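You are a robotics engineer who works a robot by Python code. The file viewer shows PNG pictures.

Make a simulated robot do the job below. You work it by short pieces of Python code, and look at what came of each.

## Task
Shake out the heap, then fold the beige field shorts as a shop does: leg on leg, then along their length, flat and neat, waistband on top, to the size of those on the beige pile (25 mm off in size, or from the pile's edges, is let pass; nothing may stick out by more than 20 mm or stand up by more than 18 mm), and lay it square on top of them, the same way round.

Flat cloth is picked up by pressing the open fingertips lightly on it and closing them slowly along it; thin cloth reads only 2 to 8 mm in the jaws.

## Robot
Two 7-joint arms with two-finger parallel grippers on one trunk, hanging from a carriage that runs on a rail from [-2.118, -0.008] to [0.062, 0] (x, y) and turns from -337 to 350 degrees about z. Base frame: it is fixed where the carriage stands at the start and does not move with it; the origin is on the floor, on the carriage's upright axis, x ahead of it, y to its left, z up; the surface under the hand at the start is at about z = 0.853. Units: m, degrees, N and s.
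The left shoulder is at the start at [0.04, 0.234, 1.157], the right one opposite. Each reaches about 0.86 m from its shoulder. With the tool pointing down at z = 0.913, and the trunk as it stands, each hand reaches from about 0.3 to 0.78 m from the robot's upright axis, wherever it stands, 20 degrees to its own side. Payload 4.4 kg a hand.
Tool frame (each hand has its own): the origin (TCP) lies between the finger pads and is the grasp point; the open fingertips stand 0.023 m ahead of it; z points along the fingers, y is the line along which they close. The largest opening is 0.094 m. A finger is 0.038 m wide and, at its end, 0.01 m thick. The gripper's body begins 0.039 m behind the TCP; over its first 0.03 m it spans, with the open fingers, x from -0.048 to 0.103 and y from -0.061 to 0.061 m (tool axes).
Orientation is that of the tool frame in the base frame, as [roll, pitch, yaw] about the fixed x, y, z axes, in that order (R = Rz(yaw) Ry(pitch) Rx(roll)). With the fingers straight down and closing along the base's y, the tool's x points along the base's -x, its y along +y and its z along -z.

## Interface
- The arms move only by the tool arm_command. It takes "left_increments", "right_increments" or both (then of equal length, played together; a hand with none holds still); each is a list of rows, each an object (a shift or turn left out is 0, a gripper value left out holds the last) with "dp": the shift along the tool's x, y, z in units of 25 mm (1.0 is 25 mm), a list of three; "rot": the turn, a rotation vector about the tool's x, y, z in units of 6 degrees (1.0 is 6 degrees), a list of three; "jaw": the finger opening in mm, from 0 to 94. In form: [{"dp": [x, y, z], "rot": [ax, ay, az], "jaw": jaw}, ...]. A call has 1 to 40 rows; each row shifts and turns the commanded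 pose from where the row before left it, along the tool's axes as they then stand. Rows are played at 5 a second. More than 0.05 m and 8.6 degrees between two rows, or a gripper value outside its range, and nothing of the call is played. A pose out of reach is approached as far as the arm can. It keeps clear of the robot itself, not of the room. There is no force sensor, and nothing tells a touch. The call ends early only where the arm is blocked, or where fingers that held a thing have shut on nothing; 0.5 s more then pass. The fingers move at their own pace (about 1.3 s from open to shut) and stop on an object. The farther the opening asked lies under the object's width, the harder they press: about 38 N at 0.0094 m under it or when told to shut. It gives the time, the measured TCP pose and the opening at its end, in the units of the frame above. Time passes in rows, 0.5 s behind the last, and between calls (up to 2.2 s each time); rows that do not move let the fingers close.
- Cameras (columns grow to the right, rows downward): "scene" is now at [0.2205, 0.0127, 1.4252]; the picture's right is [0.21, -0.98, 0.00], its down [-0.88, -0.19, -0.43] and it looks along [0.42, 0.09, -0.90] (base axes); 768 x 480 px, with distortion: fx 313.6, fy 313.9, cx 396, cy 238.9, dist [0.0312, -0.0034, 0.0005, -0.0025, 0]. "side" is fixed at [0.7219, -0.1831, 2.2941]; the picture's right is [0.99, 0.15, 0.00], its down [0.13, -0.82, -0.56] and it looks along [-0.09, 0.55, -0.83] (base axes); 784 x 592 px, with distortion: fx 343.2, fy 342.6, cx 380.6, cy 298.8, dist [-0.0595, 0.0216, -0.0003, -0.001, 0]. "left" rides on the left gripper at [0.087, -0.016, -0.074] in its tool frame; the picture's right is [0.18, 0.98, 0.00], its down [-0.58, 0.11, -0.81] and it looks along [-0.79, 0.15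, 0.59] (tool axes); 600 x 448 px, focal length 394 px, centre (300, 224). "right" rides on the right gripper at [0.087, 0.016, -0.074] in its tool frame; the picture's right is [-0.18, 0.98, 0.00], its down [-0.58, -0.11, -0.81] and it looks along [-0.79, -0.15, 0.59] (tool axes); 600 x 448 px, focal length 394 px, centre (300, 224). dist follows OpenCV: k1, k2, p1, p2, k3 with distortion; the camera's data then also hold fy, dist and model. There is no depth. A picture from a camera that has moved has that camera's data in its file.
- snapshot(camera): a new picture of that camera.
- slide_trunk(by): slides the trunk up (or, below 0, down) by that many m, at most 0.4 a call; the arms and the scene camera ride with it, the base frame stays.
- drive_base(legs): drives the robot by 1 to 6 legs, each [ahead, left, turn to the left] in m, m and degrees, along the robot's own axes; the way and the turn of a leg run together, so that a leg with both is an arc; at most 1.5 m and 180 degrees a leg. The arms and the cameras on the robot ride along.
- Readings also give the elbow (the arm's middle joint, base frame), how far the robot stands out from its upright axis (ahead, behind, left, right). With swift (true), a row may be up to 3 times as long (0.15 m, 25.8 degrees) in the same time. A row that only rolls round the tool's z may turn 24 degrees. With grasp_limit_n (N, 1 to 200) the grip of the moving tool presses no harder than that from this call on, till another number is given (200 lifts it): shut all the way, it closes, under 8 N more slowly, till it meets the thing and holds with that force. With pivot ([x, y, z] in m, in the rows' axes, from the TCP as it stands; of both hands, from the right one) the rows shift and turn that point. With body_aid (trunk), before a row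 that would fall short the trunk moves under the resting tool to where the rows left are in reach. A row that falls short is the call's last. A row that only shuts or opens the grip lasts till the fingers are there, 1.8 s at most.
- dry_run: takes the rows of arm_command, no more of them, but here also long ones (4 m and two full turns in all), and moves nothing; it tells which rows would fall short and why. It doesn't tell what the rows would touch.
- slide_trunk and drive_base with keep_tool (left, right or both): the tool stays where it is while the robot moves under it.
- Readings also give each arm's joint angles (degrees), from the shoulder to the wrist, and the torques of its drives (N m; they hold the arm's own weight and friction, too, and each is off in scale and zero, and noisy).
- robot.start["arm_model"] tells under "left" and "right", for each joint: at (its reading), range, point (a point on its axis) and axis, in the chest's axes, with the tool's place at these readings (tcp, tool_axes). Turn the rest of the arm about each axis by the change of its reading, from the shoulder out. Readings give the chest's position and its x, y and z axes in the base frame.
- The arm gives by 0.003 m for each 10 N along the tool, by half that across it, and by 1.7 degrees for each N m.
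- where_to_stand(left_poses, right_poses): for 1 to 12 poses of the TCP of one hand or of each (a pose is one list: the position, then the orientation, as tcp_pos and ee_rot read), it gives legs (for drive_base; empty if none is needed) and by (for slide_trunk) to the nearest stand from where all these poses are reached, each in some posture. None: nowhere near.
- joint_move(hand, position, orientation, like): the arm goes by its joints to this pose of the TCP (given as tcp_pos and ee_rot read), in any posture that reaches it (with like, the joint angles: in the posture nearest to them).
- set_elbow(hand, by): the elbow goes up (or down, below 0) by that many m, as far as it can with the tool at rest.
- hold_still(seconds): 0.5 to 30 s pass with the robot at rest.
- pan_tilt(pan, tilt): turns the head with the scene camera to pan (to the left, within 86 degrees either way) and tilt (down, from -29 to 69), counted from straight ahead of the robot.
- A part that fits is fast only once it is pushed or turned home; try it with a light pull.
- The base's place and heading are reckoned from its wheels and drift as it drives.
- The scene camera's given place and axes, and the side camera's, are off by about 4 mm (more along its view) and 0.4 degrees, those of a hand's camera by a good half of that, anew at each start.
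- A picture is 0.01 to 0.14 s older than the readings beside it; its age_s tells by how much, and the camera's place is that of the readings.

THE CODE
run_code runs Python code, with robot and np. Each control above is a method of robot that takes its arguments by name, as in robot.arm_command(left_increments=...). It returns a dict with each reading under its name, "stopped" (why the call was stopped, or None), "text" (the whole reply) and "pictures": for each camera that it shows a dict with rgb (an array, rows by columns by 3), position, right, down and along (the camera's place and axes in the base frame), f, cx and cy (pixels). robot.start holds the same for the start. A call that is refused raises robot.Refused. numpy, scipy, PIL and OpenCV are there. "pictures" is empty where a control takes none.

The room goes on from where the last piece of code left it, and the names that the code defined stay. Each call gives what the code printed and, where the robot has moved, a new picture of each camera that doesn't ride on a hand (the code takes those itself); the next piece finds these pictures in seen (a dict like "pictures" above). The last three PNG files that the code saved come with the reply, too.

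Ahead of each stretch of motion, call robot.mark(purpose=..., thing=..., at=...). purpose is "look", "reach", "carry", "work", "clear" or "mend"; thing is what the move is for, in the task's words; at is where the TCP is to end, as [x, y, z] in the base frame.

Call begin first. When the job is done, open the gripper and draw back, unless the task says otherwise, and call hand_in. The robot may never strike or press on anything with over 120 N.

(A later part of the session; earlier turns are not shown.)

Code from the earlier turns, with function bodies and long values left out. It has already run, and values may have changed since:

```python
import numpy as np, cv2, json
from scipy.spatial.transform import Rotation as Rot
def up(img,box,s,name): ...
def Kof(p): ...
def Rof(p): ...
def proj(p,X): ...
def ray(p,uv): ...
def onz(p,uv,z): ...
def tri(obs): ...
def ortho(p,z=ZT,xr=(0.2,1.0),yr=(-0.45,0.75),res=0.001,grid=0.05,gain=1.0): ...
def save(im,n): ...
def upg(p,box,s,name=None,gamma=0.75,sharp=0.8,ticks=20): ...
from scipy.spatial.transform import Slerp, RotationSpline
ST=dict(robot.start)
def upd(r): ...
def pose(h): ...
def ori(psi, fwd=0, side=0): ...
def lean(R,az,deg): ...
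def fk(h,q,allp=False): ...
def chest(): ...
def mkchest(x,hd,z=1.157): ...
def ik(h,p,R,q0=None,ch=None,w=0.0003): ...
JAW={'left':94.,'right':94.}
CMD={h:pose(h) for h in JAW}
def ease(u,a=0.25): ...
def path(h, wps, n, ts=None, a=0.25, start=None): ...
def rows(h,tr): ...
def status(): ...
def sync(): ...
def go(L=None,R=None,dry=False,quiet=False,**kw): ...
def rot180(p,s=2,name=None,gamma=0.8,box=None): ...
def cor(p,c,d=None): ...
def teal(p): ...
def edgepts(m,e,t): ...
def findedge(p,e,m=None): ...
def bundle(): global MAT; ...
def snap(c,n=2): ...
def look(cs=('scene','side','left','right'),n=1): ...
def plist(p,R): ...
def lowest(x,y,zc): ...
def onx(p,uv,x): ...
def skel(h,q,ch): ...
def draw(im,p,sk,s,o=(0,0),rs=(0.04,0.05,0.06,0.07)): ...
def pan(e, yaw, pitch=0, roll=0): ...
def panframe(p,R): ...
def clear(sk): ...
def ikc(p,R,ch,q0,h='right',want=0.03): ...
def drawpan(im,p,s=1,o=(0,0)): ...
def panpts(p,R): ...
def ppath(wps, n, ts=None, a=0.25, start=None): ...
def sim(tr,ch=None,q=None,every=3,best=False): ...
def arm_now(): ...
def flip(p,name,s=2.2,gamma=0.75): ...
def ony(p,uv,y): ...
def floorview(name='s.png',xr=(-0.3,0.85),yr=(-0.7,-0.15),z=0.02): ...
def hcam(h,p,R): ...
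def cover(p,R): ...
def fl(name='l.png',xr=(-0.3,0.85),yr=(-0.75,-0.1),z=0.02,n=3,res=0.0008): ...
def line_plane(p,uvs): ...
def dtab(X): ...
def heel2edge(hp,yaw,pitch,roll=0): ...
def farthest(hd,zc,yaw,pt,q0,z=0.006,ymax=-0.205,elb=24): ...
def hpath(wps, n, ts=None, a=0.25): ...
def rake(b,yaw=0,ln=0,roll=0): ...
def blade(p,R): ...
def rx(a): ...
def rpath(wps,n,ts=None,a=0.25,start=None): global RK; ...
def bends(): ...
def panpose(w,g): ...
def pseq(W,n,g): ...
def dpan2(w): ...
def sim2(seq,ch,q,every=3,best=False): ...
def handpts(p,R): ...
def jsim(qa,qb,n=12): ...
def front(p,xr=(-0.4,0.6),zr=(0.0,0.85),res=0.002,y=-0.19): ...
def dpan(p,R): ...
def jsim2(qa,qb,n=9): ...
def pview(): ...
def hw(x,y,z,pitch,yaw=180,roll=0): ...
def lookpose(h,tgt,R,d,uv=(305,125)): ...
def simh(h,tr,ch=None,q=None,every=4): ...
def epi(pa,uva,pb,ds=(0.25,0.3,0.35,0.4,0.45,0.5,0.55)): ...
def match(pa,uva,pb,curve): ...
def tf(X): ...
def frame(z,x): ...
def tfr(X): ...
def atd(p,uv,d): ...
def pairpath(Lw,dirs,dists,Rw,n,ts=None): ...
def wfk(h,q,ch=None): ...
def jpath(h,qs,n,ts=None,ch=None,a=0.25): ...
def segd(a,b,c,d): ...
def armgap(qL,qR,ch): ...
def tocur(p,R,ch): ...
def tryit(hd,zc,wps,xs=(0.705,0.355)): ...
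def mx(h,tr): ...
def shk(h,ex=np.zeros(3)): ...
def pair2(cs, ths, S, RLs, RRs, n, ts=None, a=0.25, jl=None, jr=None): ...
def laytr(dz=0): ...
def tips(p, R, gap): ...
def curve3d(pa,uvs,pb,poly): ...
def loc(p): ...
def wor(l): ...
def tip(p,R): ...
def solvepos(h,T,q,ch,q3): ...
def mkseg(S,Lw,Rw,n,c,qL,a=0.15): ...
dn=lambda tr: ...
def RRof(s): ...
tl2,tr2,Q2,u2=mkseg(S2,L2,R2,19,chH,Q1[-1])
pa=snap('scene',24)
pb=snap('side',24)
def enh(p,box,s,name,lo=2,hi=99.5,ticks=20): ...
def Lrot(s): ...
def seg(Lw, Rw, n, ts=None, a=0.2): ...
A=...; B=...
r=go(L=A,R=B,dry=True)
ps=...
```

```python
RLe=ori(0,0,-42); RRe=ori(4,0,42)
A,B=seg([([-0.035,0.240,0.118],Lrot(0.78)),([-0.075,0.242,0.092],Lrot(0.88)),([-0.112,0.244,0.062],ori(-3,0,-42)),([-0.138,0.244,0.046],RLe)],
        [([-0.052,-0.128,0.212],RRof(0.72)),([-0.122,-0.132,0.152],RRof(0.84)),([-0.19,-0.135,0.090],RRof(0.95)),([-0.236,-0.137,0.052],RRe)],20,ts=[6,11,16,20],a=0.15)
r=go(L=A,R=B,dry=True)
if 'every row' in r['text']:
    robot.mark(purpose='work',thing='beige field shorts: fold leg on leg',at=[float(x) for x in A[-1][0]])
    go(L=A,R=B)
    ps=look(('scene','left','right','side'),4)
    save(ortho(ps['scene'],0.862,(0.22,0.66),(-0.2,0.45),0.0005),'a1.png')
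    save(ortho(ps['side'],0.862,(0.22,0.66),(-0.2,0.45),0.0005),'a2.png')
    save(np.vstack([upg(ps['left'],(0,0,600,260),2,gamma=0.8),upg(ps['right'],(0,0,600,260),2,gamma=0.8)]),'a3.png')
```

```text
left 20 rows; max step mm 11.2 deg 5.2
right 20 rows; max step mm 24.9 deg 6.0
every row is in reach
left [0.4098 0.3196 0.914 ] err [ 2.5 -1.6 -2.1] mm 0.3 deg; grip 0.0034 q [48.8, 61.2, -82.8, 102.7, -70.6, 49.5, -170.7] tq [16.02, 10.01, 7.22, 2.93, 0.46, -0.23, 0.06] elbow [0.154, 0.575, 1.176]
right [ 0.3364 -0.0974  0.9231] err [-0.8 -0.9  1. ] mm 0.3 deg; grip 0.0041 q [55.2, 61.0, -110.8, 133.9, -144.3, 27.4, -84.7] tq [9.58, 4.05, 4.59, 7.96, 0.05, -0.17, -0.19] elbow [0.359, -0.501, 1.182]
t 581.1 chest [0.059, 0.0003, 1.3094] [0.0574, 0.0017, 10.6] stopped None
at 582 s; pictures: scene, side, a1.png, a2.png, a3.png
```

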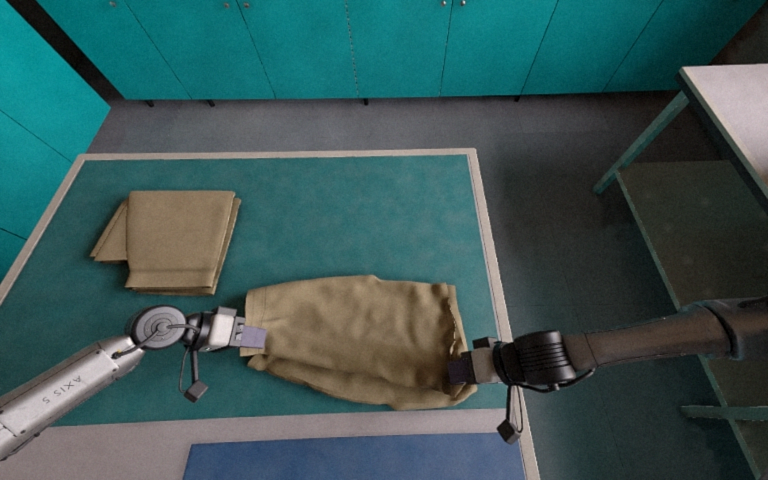

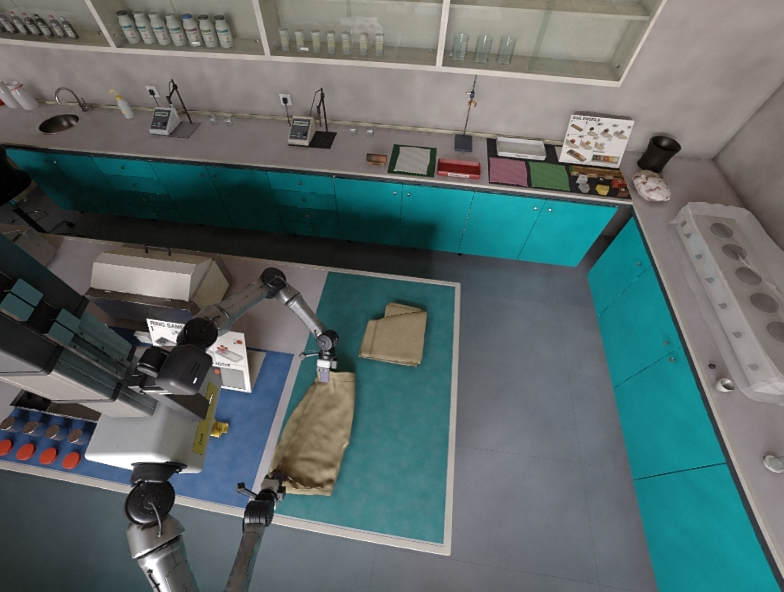

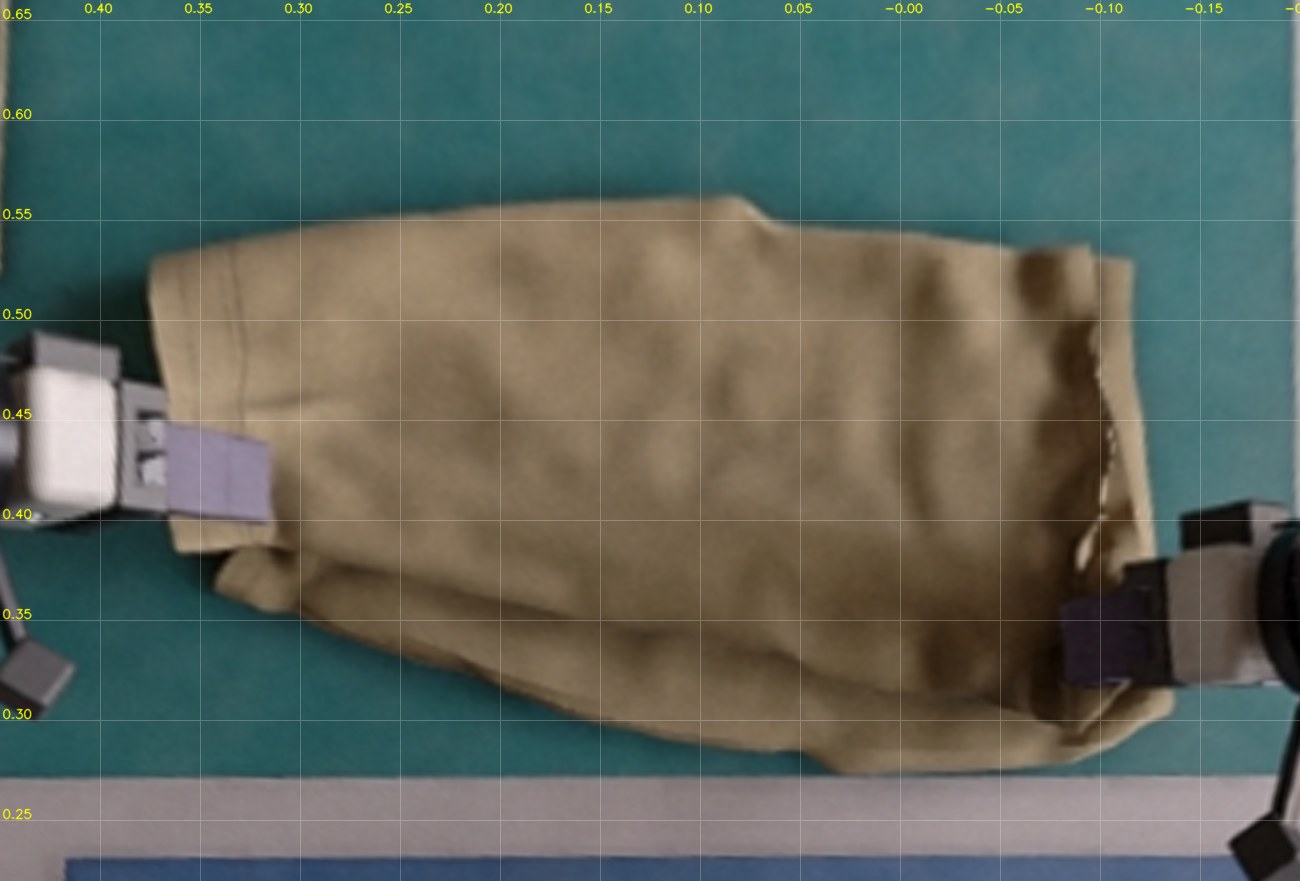

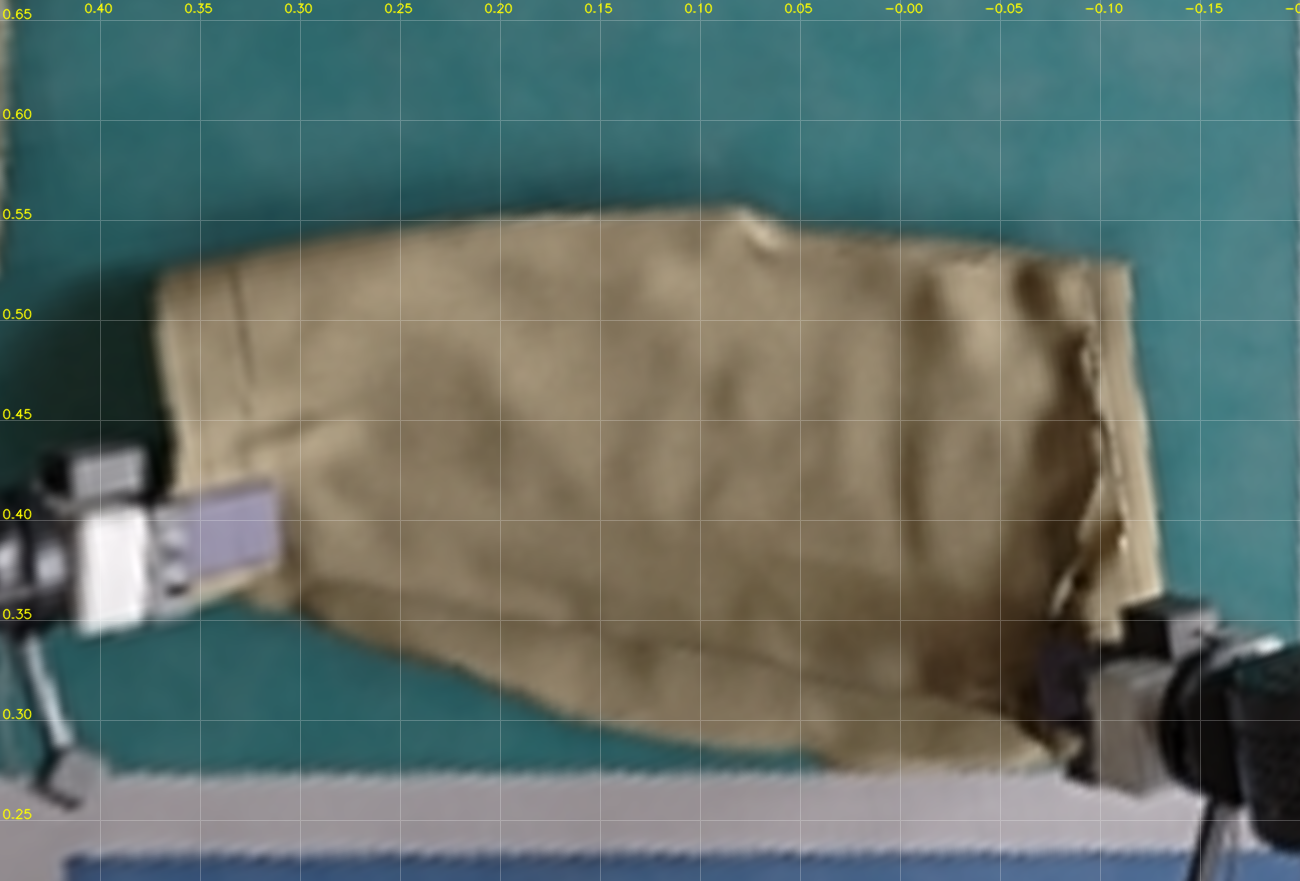

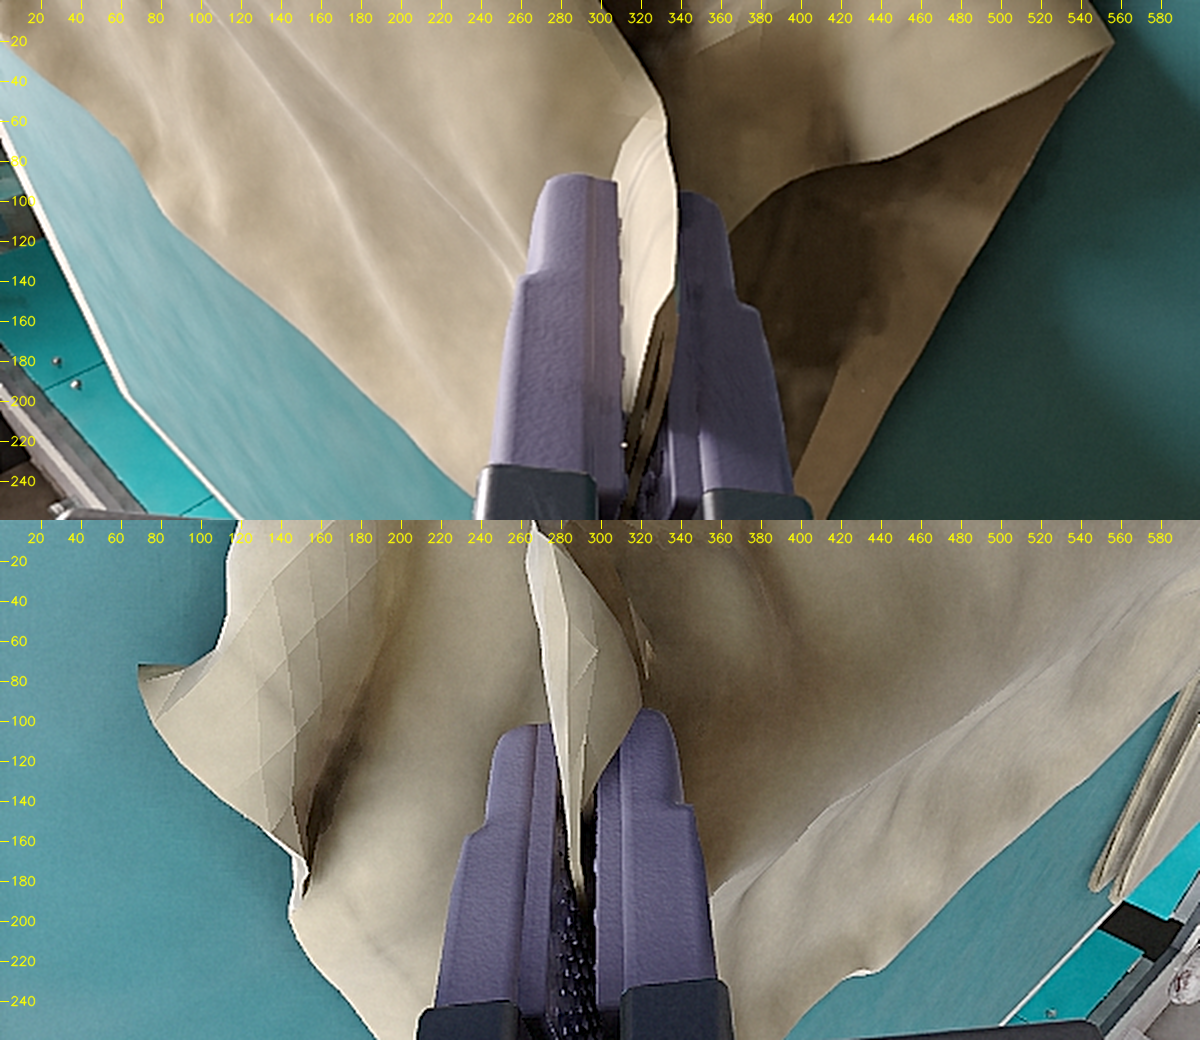

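```python
A,B=seg([([-0.126,0.244,0.028],RLe),([-0.128,0.244,0.021],RLe),([-0.150,0.245,0.020],RLe)],
        [([-0.220,-0.138,0.028],RRe),([-0.222,-0.140,0.020],RRe),([-0.255,-0.142,0.019],RRe)],10,ts=[3.5,5.5,10],a=0.15)
r=go(L=A,R=B,dry=True)
if 'every row' in r['text']:
    go(L=A,R=B)
    ps=look(('scene','left','right','side'),4)
    save(ortho(ps['scene'],0.865,(0.22,0.66),(-0.2,0.45),0.0005),'a1.png')
    save(ortho(ps['side'],0.865,(0.22,0.66),(-0.2,0.45),0.0005),'a2.png')
    save(np.vstack([upg(ps['left'],(0,0,600,260),2,gamma=0.8),upg(ps['right'],(0,0,600,260),2,gamma=0.8)]),'a3.png')
```

```text
left 10 rows; max step mm 8.1 deg 0.0
right 10 rows; max step mm 11.1 deg 0.0
every row is in reach
left [0.3983 0.3189 0.8878] err [ 3.  -2.4 -2.3] mm 0.5 deg; grip 0.0034 q [39.8, 59.8, -75.1, 100.8, -74.0, 50.5, -172.3] tq [14.24, 13.78, 7.11, 2.91, 0.07, -0.24, 0.11] elbow [0.14, 0.568, 1.151]
right [ 0.3177 -0.1025  0.8898] err [-0.9  0.3  0.7] mm 0.2 deg; grip 0.0041 q [45.1, 60.6, -106.1, 130.5, -149.1, 26.1, -86.5] tq [8.38, 6.8, 4.07, 7.75, 0.17, 0.11, -0.17] elbow [0.338, -0.503, 1.156]
t 584.0 chest [0.0592, 0.0003, 1.3108] [0.0574, 0.0017, 10.6] stopped None
at 584 s; pictures: scene, side, a1.png, a2.png, a3.png
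```

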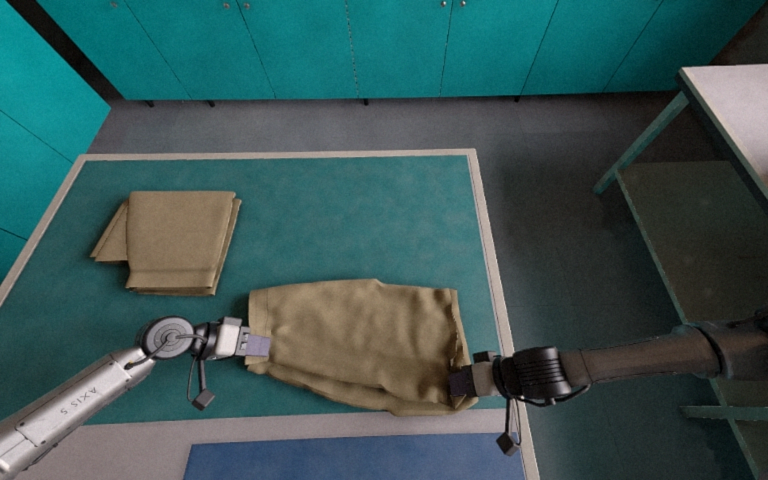

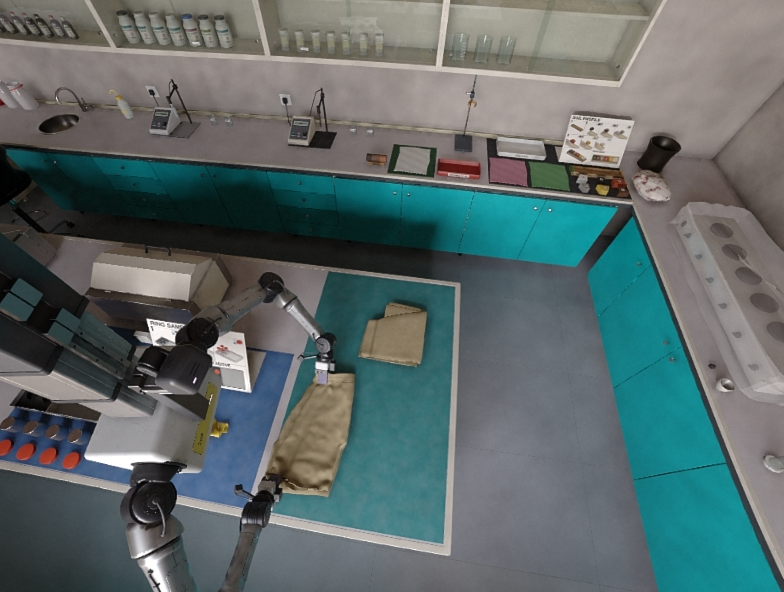

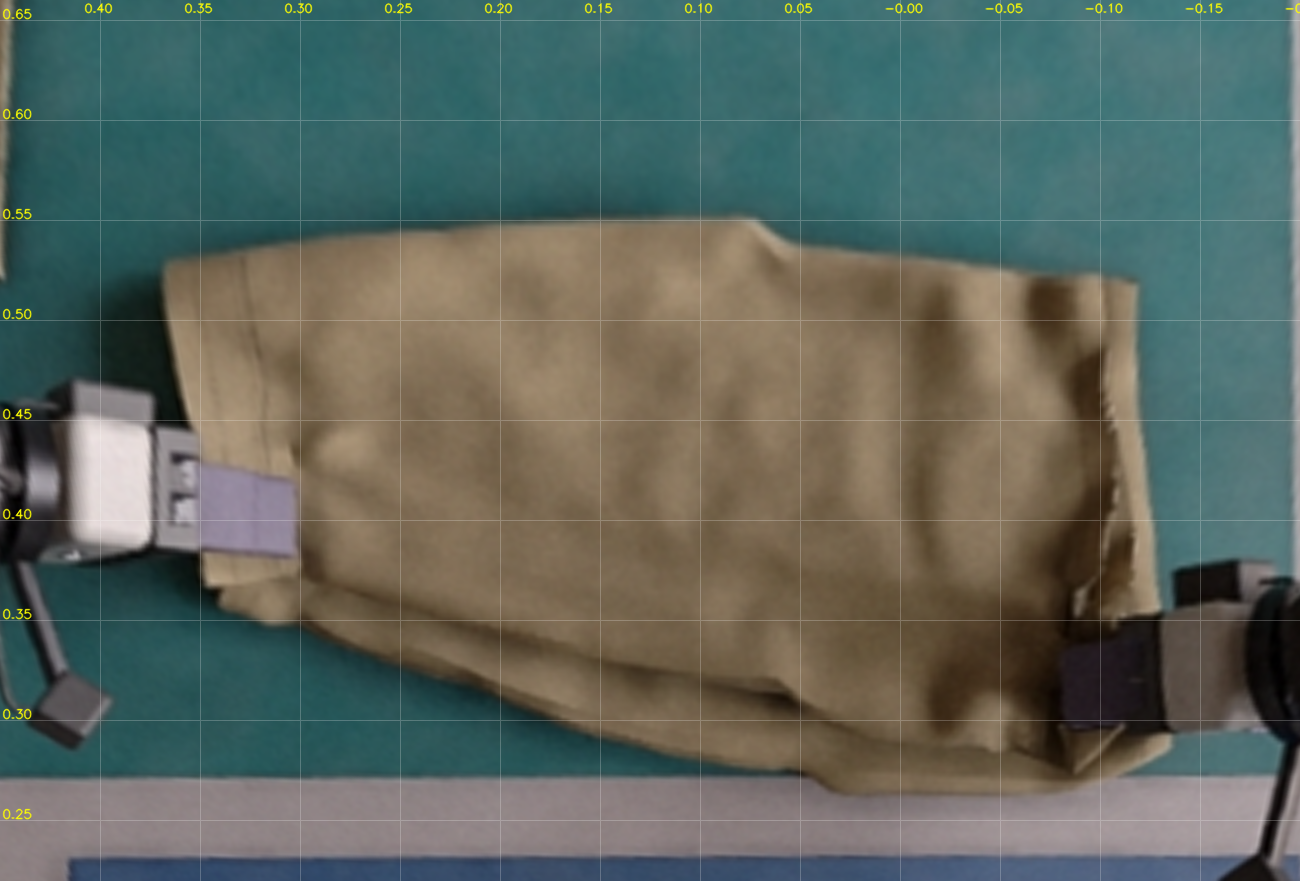

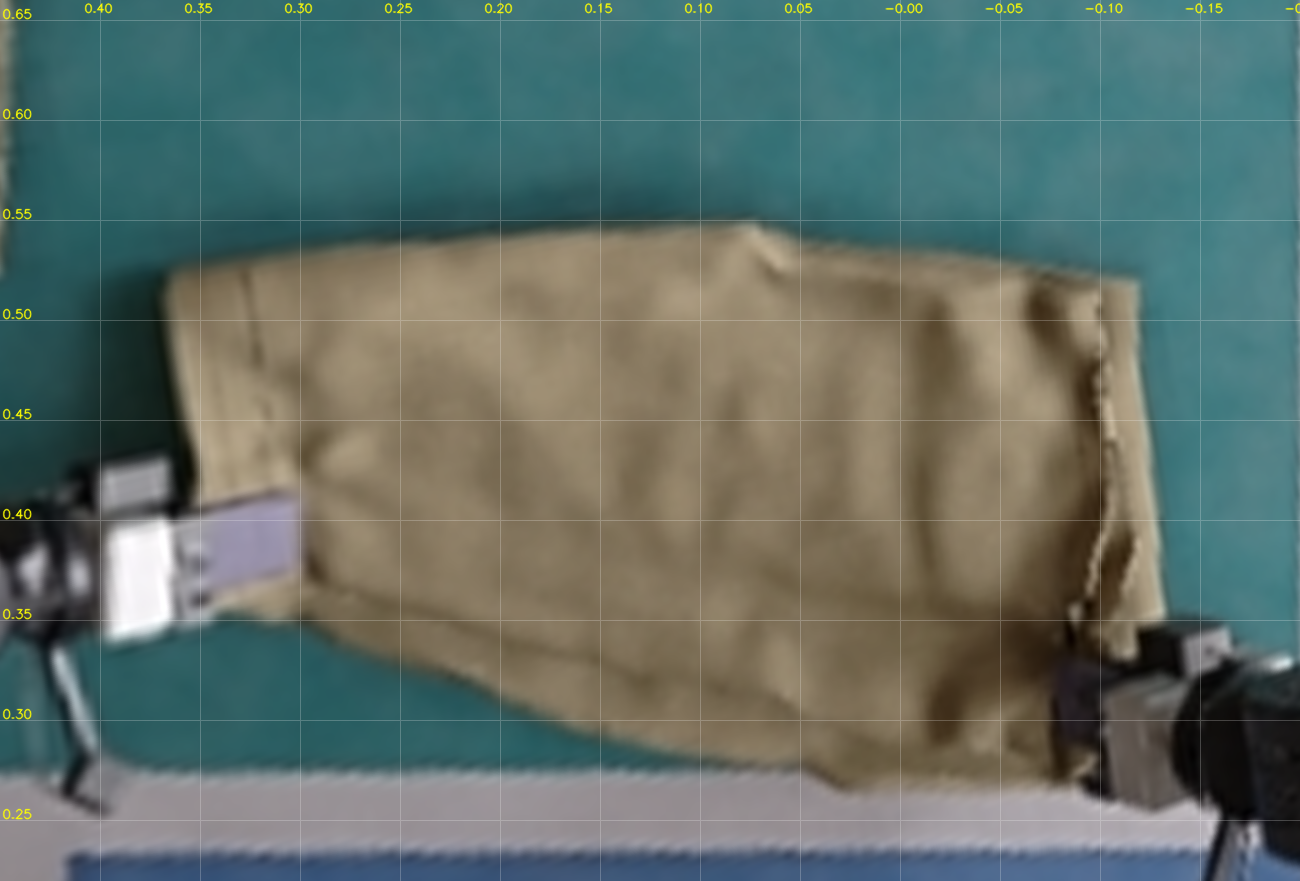

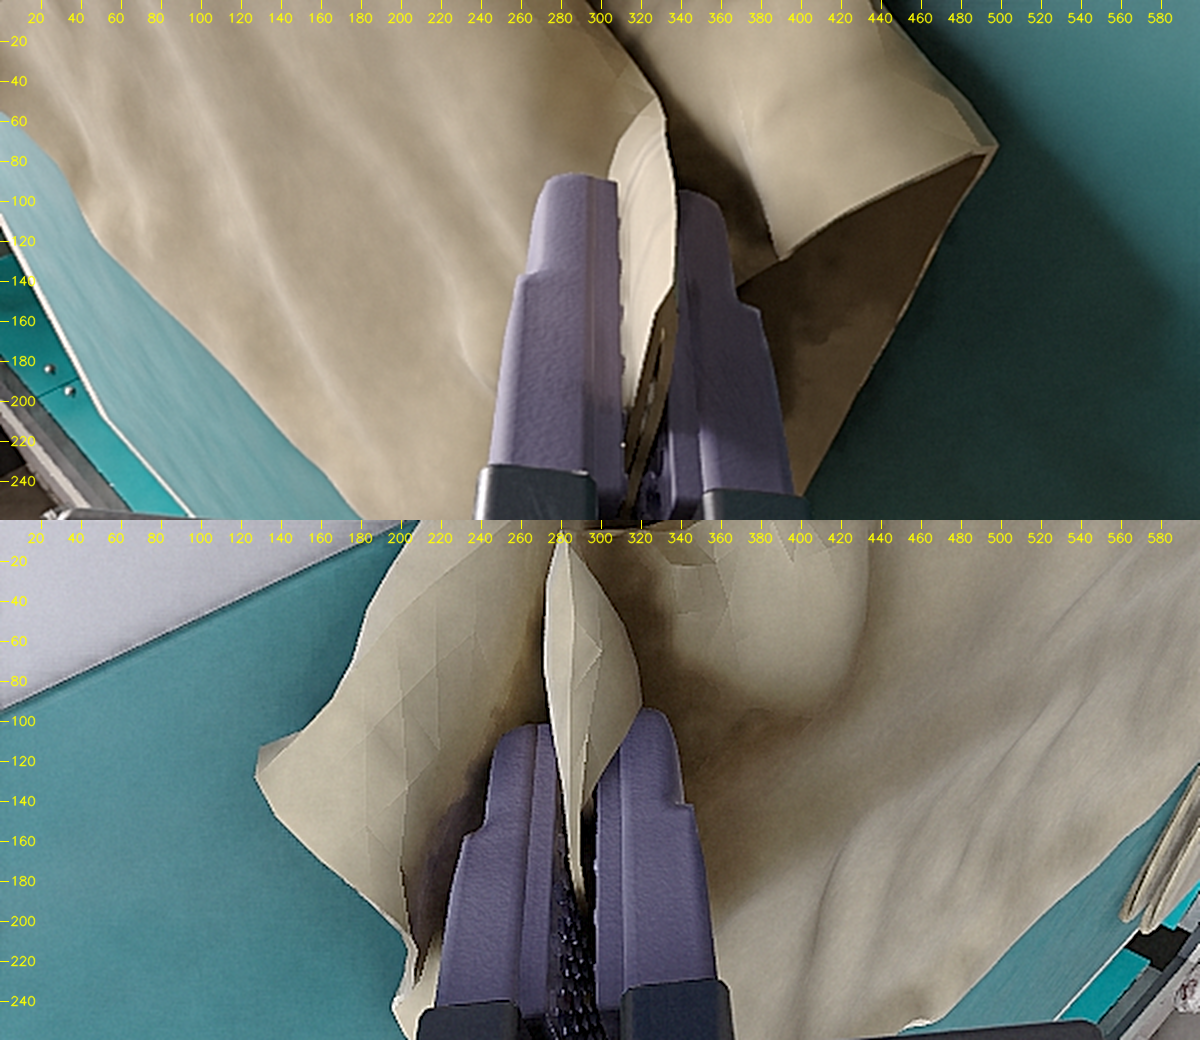

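```python
pl,pr=CMD['left'][0],CMD['right'][0]
A=path('left',[(pl+[0,0.004,0.005],None,20),(pl+[0,0.028,0.009],None,26),(pl+[0,0.06,0.03],None,30),(pl+[0.01,0.085,0.10],ori(-8,0,-35),40)],12,ts=[3,6,9,12],a=0.1)
B=path('right',[(pr+[0,-0.003,0.008],None,24),(pr+[0,-0.025,0.014],None,32),(pr+[0.005,-0.055,0.035],None,36),(pr+[0.07,-0.085,0.09],ori(0,0,35),44)],12,ts=[3,6,9,12],a=0.1)
r=go(L=A,R=B,dry=True)
if 'every row' in r['text']:
    robot.mark(purpose='clear',thing='beige field shorts: let go of the folded-over half',at=[float(x) for x in A[-1][0]])
    go(L=A,R=B)
    ps=look(('scene','left','right','side'),6)
    save(ortho(ps['scene'],0.865,(0.22,0.66),(-0.2,0.45),0.0005),'a1.png')
    save(ortho(ps['side'],0.865,(0.22,0.66),(-0.2,0.45),0.0005),'a2.png')
    save(np.vstack([upg(ps['left'],(0,0,600,260),2,gamma=0.8),upg(ps['right'],(0,0,600,260),2,gamma=0.8)]),'a3.png')
```

```text
left 12 rows; max step mm 31.5 deg 3.9
right 12 rows; max step mm 39.3 deg 3.0
left hand would fall short: row 7, 8 (row 7: joint 7 at its end (1 is at the shoulder); short by 0.003 m and 0.0 degrees; another posture of the arm reaches the last pose; with body_aid the robot looks for a place from which the rows are in reach)
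at 584 s; pictures: scene, side
```

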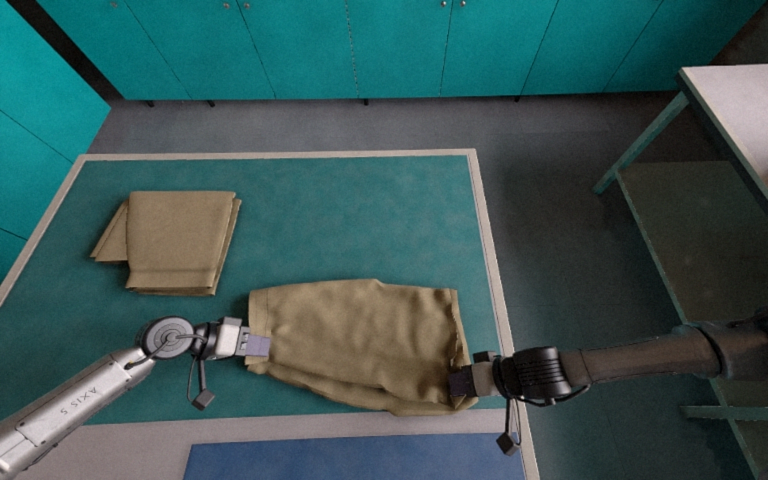

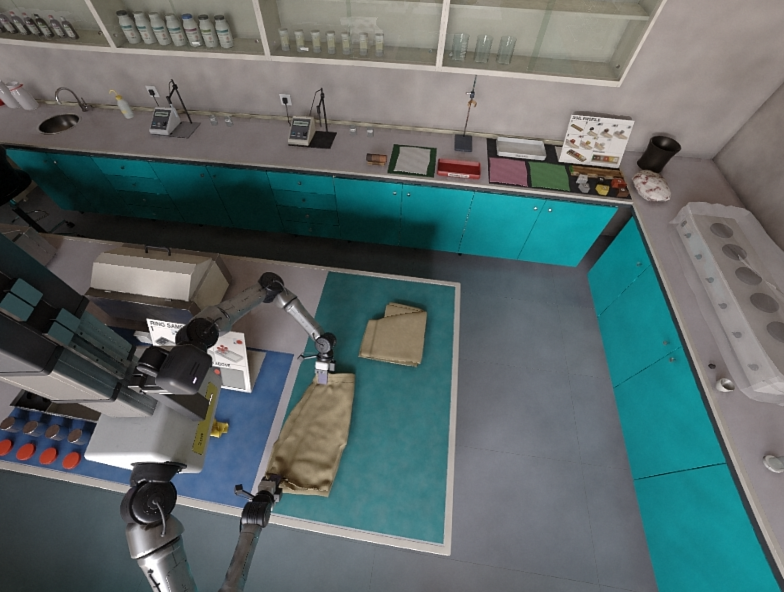

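```python
A=path('left',[(pl+[0,0.004,0.005],ori(2,0,-42),20),(pl+[0,0.028,0.009],ori(6,0,-42),26),(pl+[0,0.06,0.03],ori(11,0,-42),30),(pl+[0.01,0.085,0.10],ori(20,0,-35),40)],12,ts=[3,6,9,12],a=0.1)
r=go(L=A,R=B,dry=True)
if 'every row' in r['text']:
    robot.mark(purpose='clear',thing='beige field shorts: let go of the folded-over half',at=[float(x) for x in A[-1][0]])
    go(L=A,R=B)
    ps=look(('scene','left','right','side'),6)
    save(ortho(ps['scene'],0.865,(0.22,0.66),(-0.2,0.45),0.0005),'a1.png')
    save(ortho(ps['side'],0.865,(0.22,0.66),(-0.2,0.45),0.0005),'a2.png')
    save(np.vstack([upg(ps['left'],(0,0,600,260),2,gamma=0.8),upg(ps['right'],(0,0,600,260),2,gamma=0.8)]),'a3.png')
```

```text
left 12 rows; max step mm 31.5 deg 4.2
right 12 rows; max step mm 39.3 deg 3.0
every row is in reach
left [0.4074 0.405  0.9872] err [ 2.1 -1.3 -2.9] mm 0.4 deg; grip 0.0386 q [44.9, 74.6, -69.7, 110.7, -78.0, 49.6, -149.5] tq [13.04, 11.46, 7.41, 2.69, 0.54, -0.34, 0.15] elbow [0.087, 0.603, 1.228]
right [ 0.3872 -0.1887  0.9798] err [-1.4 -0.9  0.7] mm 0.4 deg; grip 0.0426 q [70.3, 77.9, -113.0, 136.2, -111.8, 31.8, -112.0] tq [8.24, 2.94, 6.0, 6.18, 0.0, -0.22, -0.17] elbow [0.302, -0.559, 1.263]
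t 586.9 chest [0.0589, 0.0003, 1.3108] [0.0574, 0.0017, 10.6] stopped None
at 587 s; pictures: scene, side, a1.png, a2.png, a3.png
```

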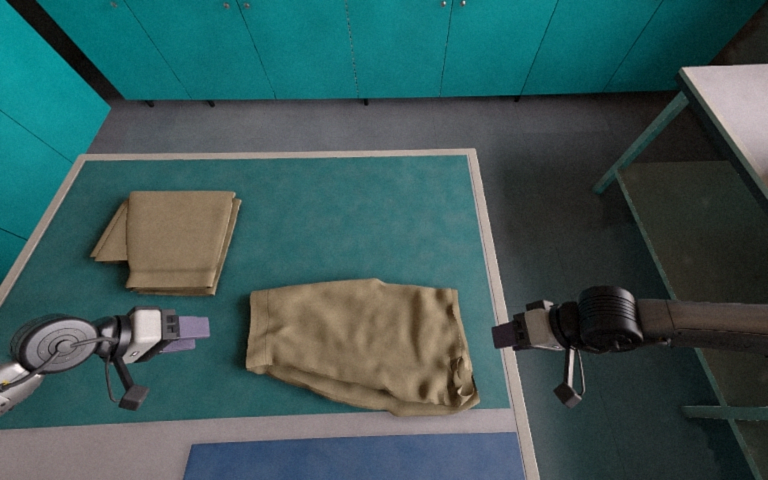

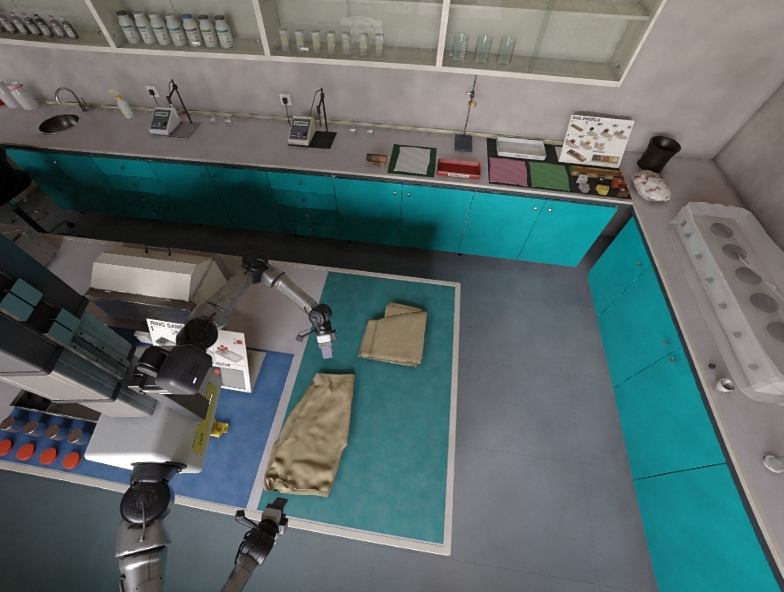

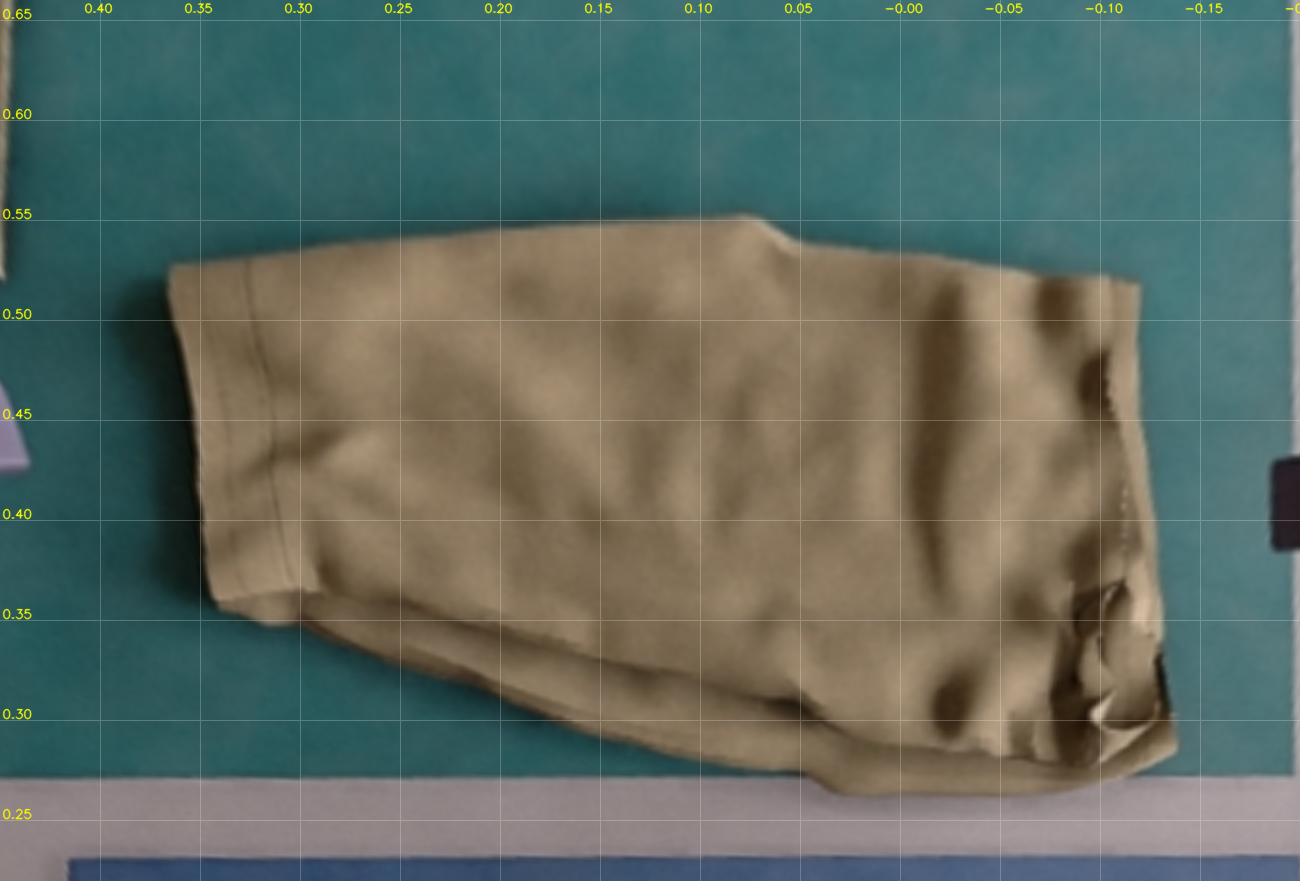

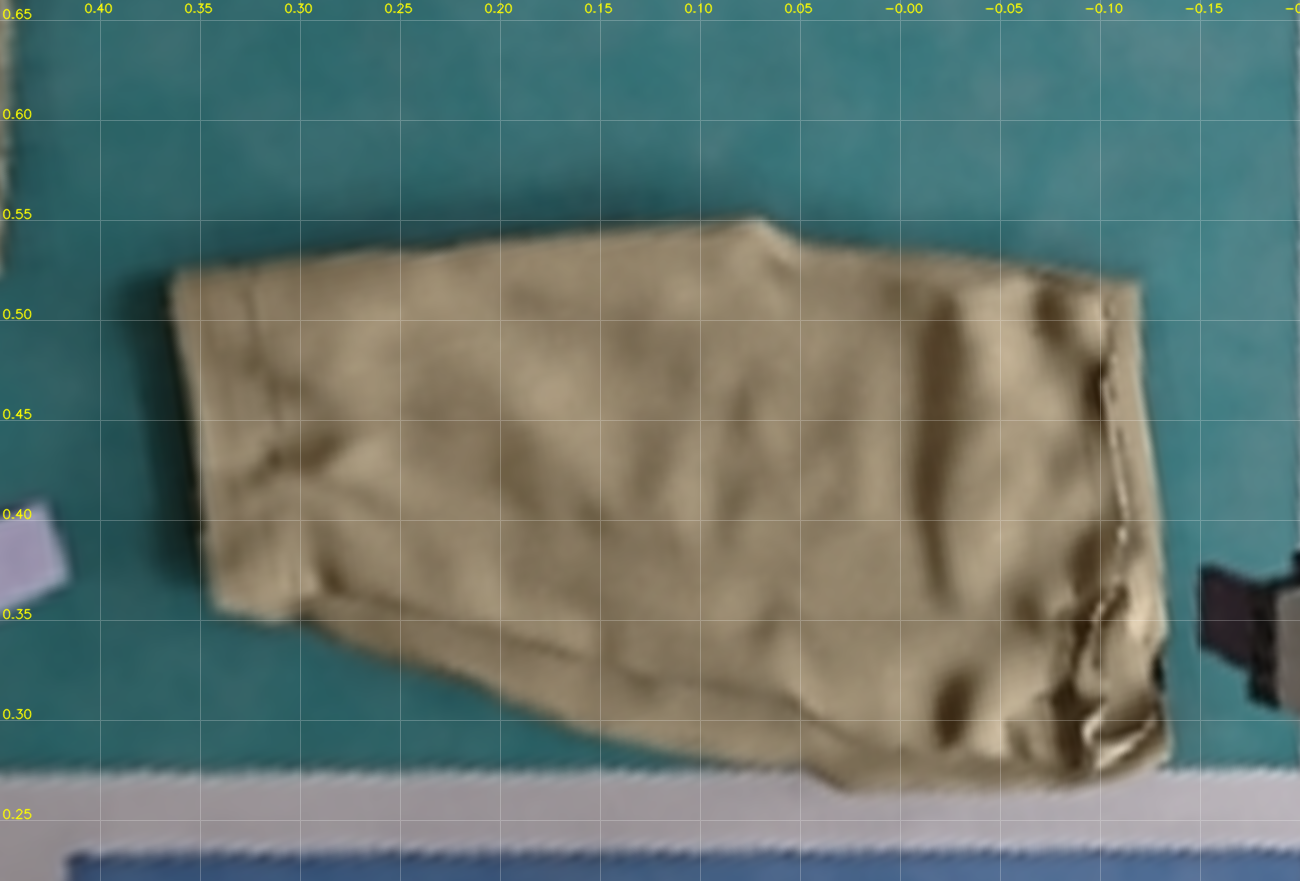

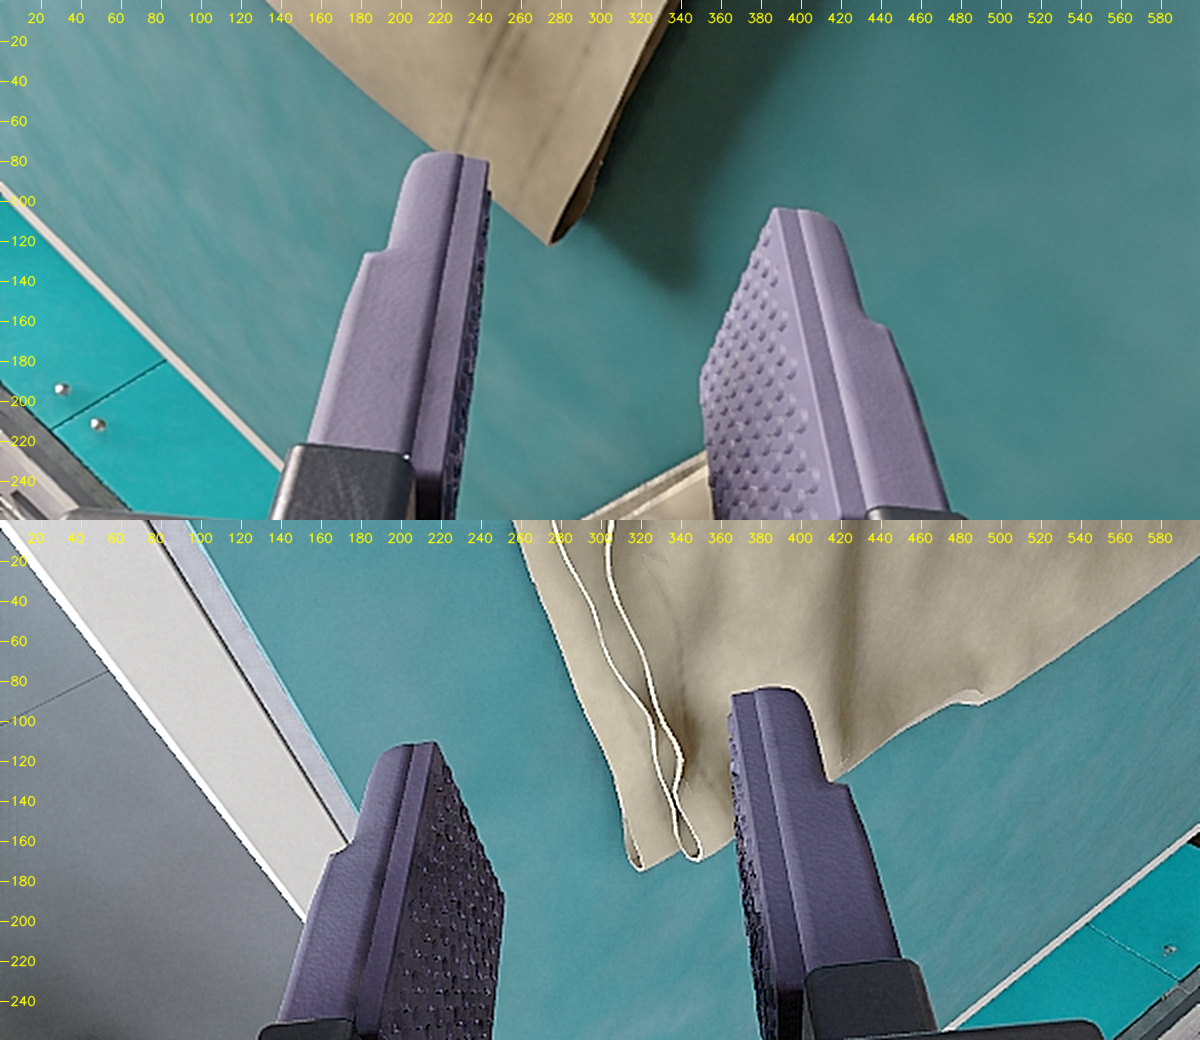

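```python
pa=snap('scene',24); pb=snap('side',24)
enh(pa,(415,335,490,420),12,'a1.png',ticks=10); enh(pb,(260,455,310,500),20,'a2.png',ticks=10)
print('waist fold corner',tri([(pa,(251,291.5)),(ps['left'],(276,121)),(pb,(354,374))]))
print('top inner hem',tri([(pa,(451,289.5)),(ps['right'],(347,169))]))
print('low inner hem',tri([(pa,(457,290.5)),(ps['right'],(320,174))]))
enh(pa,(240,270,400,415),8,'a3.png')
```

```text
waist fold corner (array([0.52280982, 0.36058927, 0.87217102]), [array([0.5, 0.2]), array([0.6, 4. ]), array([-0.3,  0.2])])
top inner hem (array([ 0.514025  , -0.10336288,  0.87809304]), [array([ 0., -0.]), array([ 0. , -0.1])])
low inner hem (array([ 0.51548443, -0.11979246,  0.8661128 ]), [array([ 0.1, -0.1]), array([ 0.1, -0.5])])
at 587 s; pictures: a1.png, a2.png, a3.png
```

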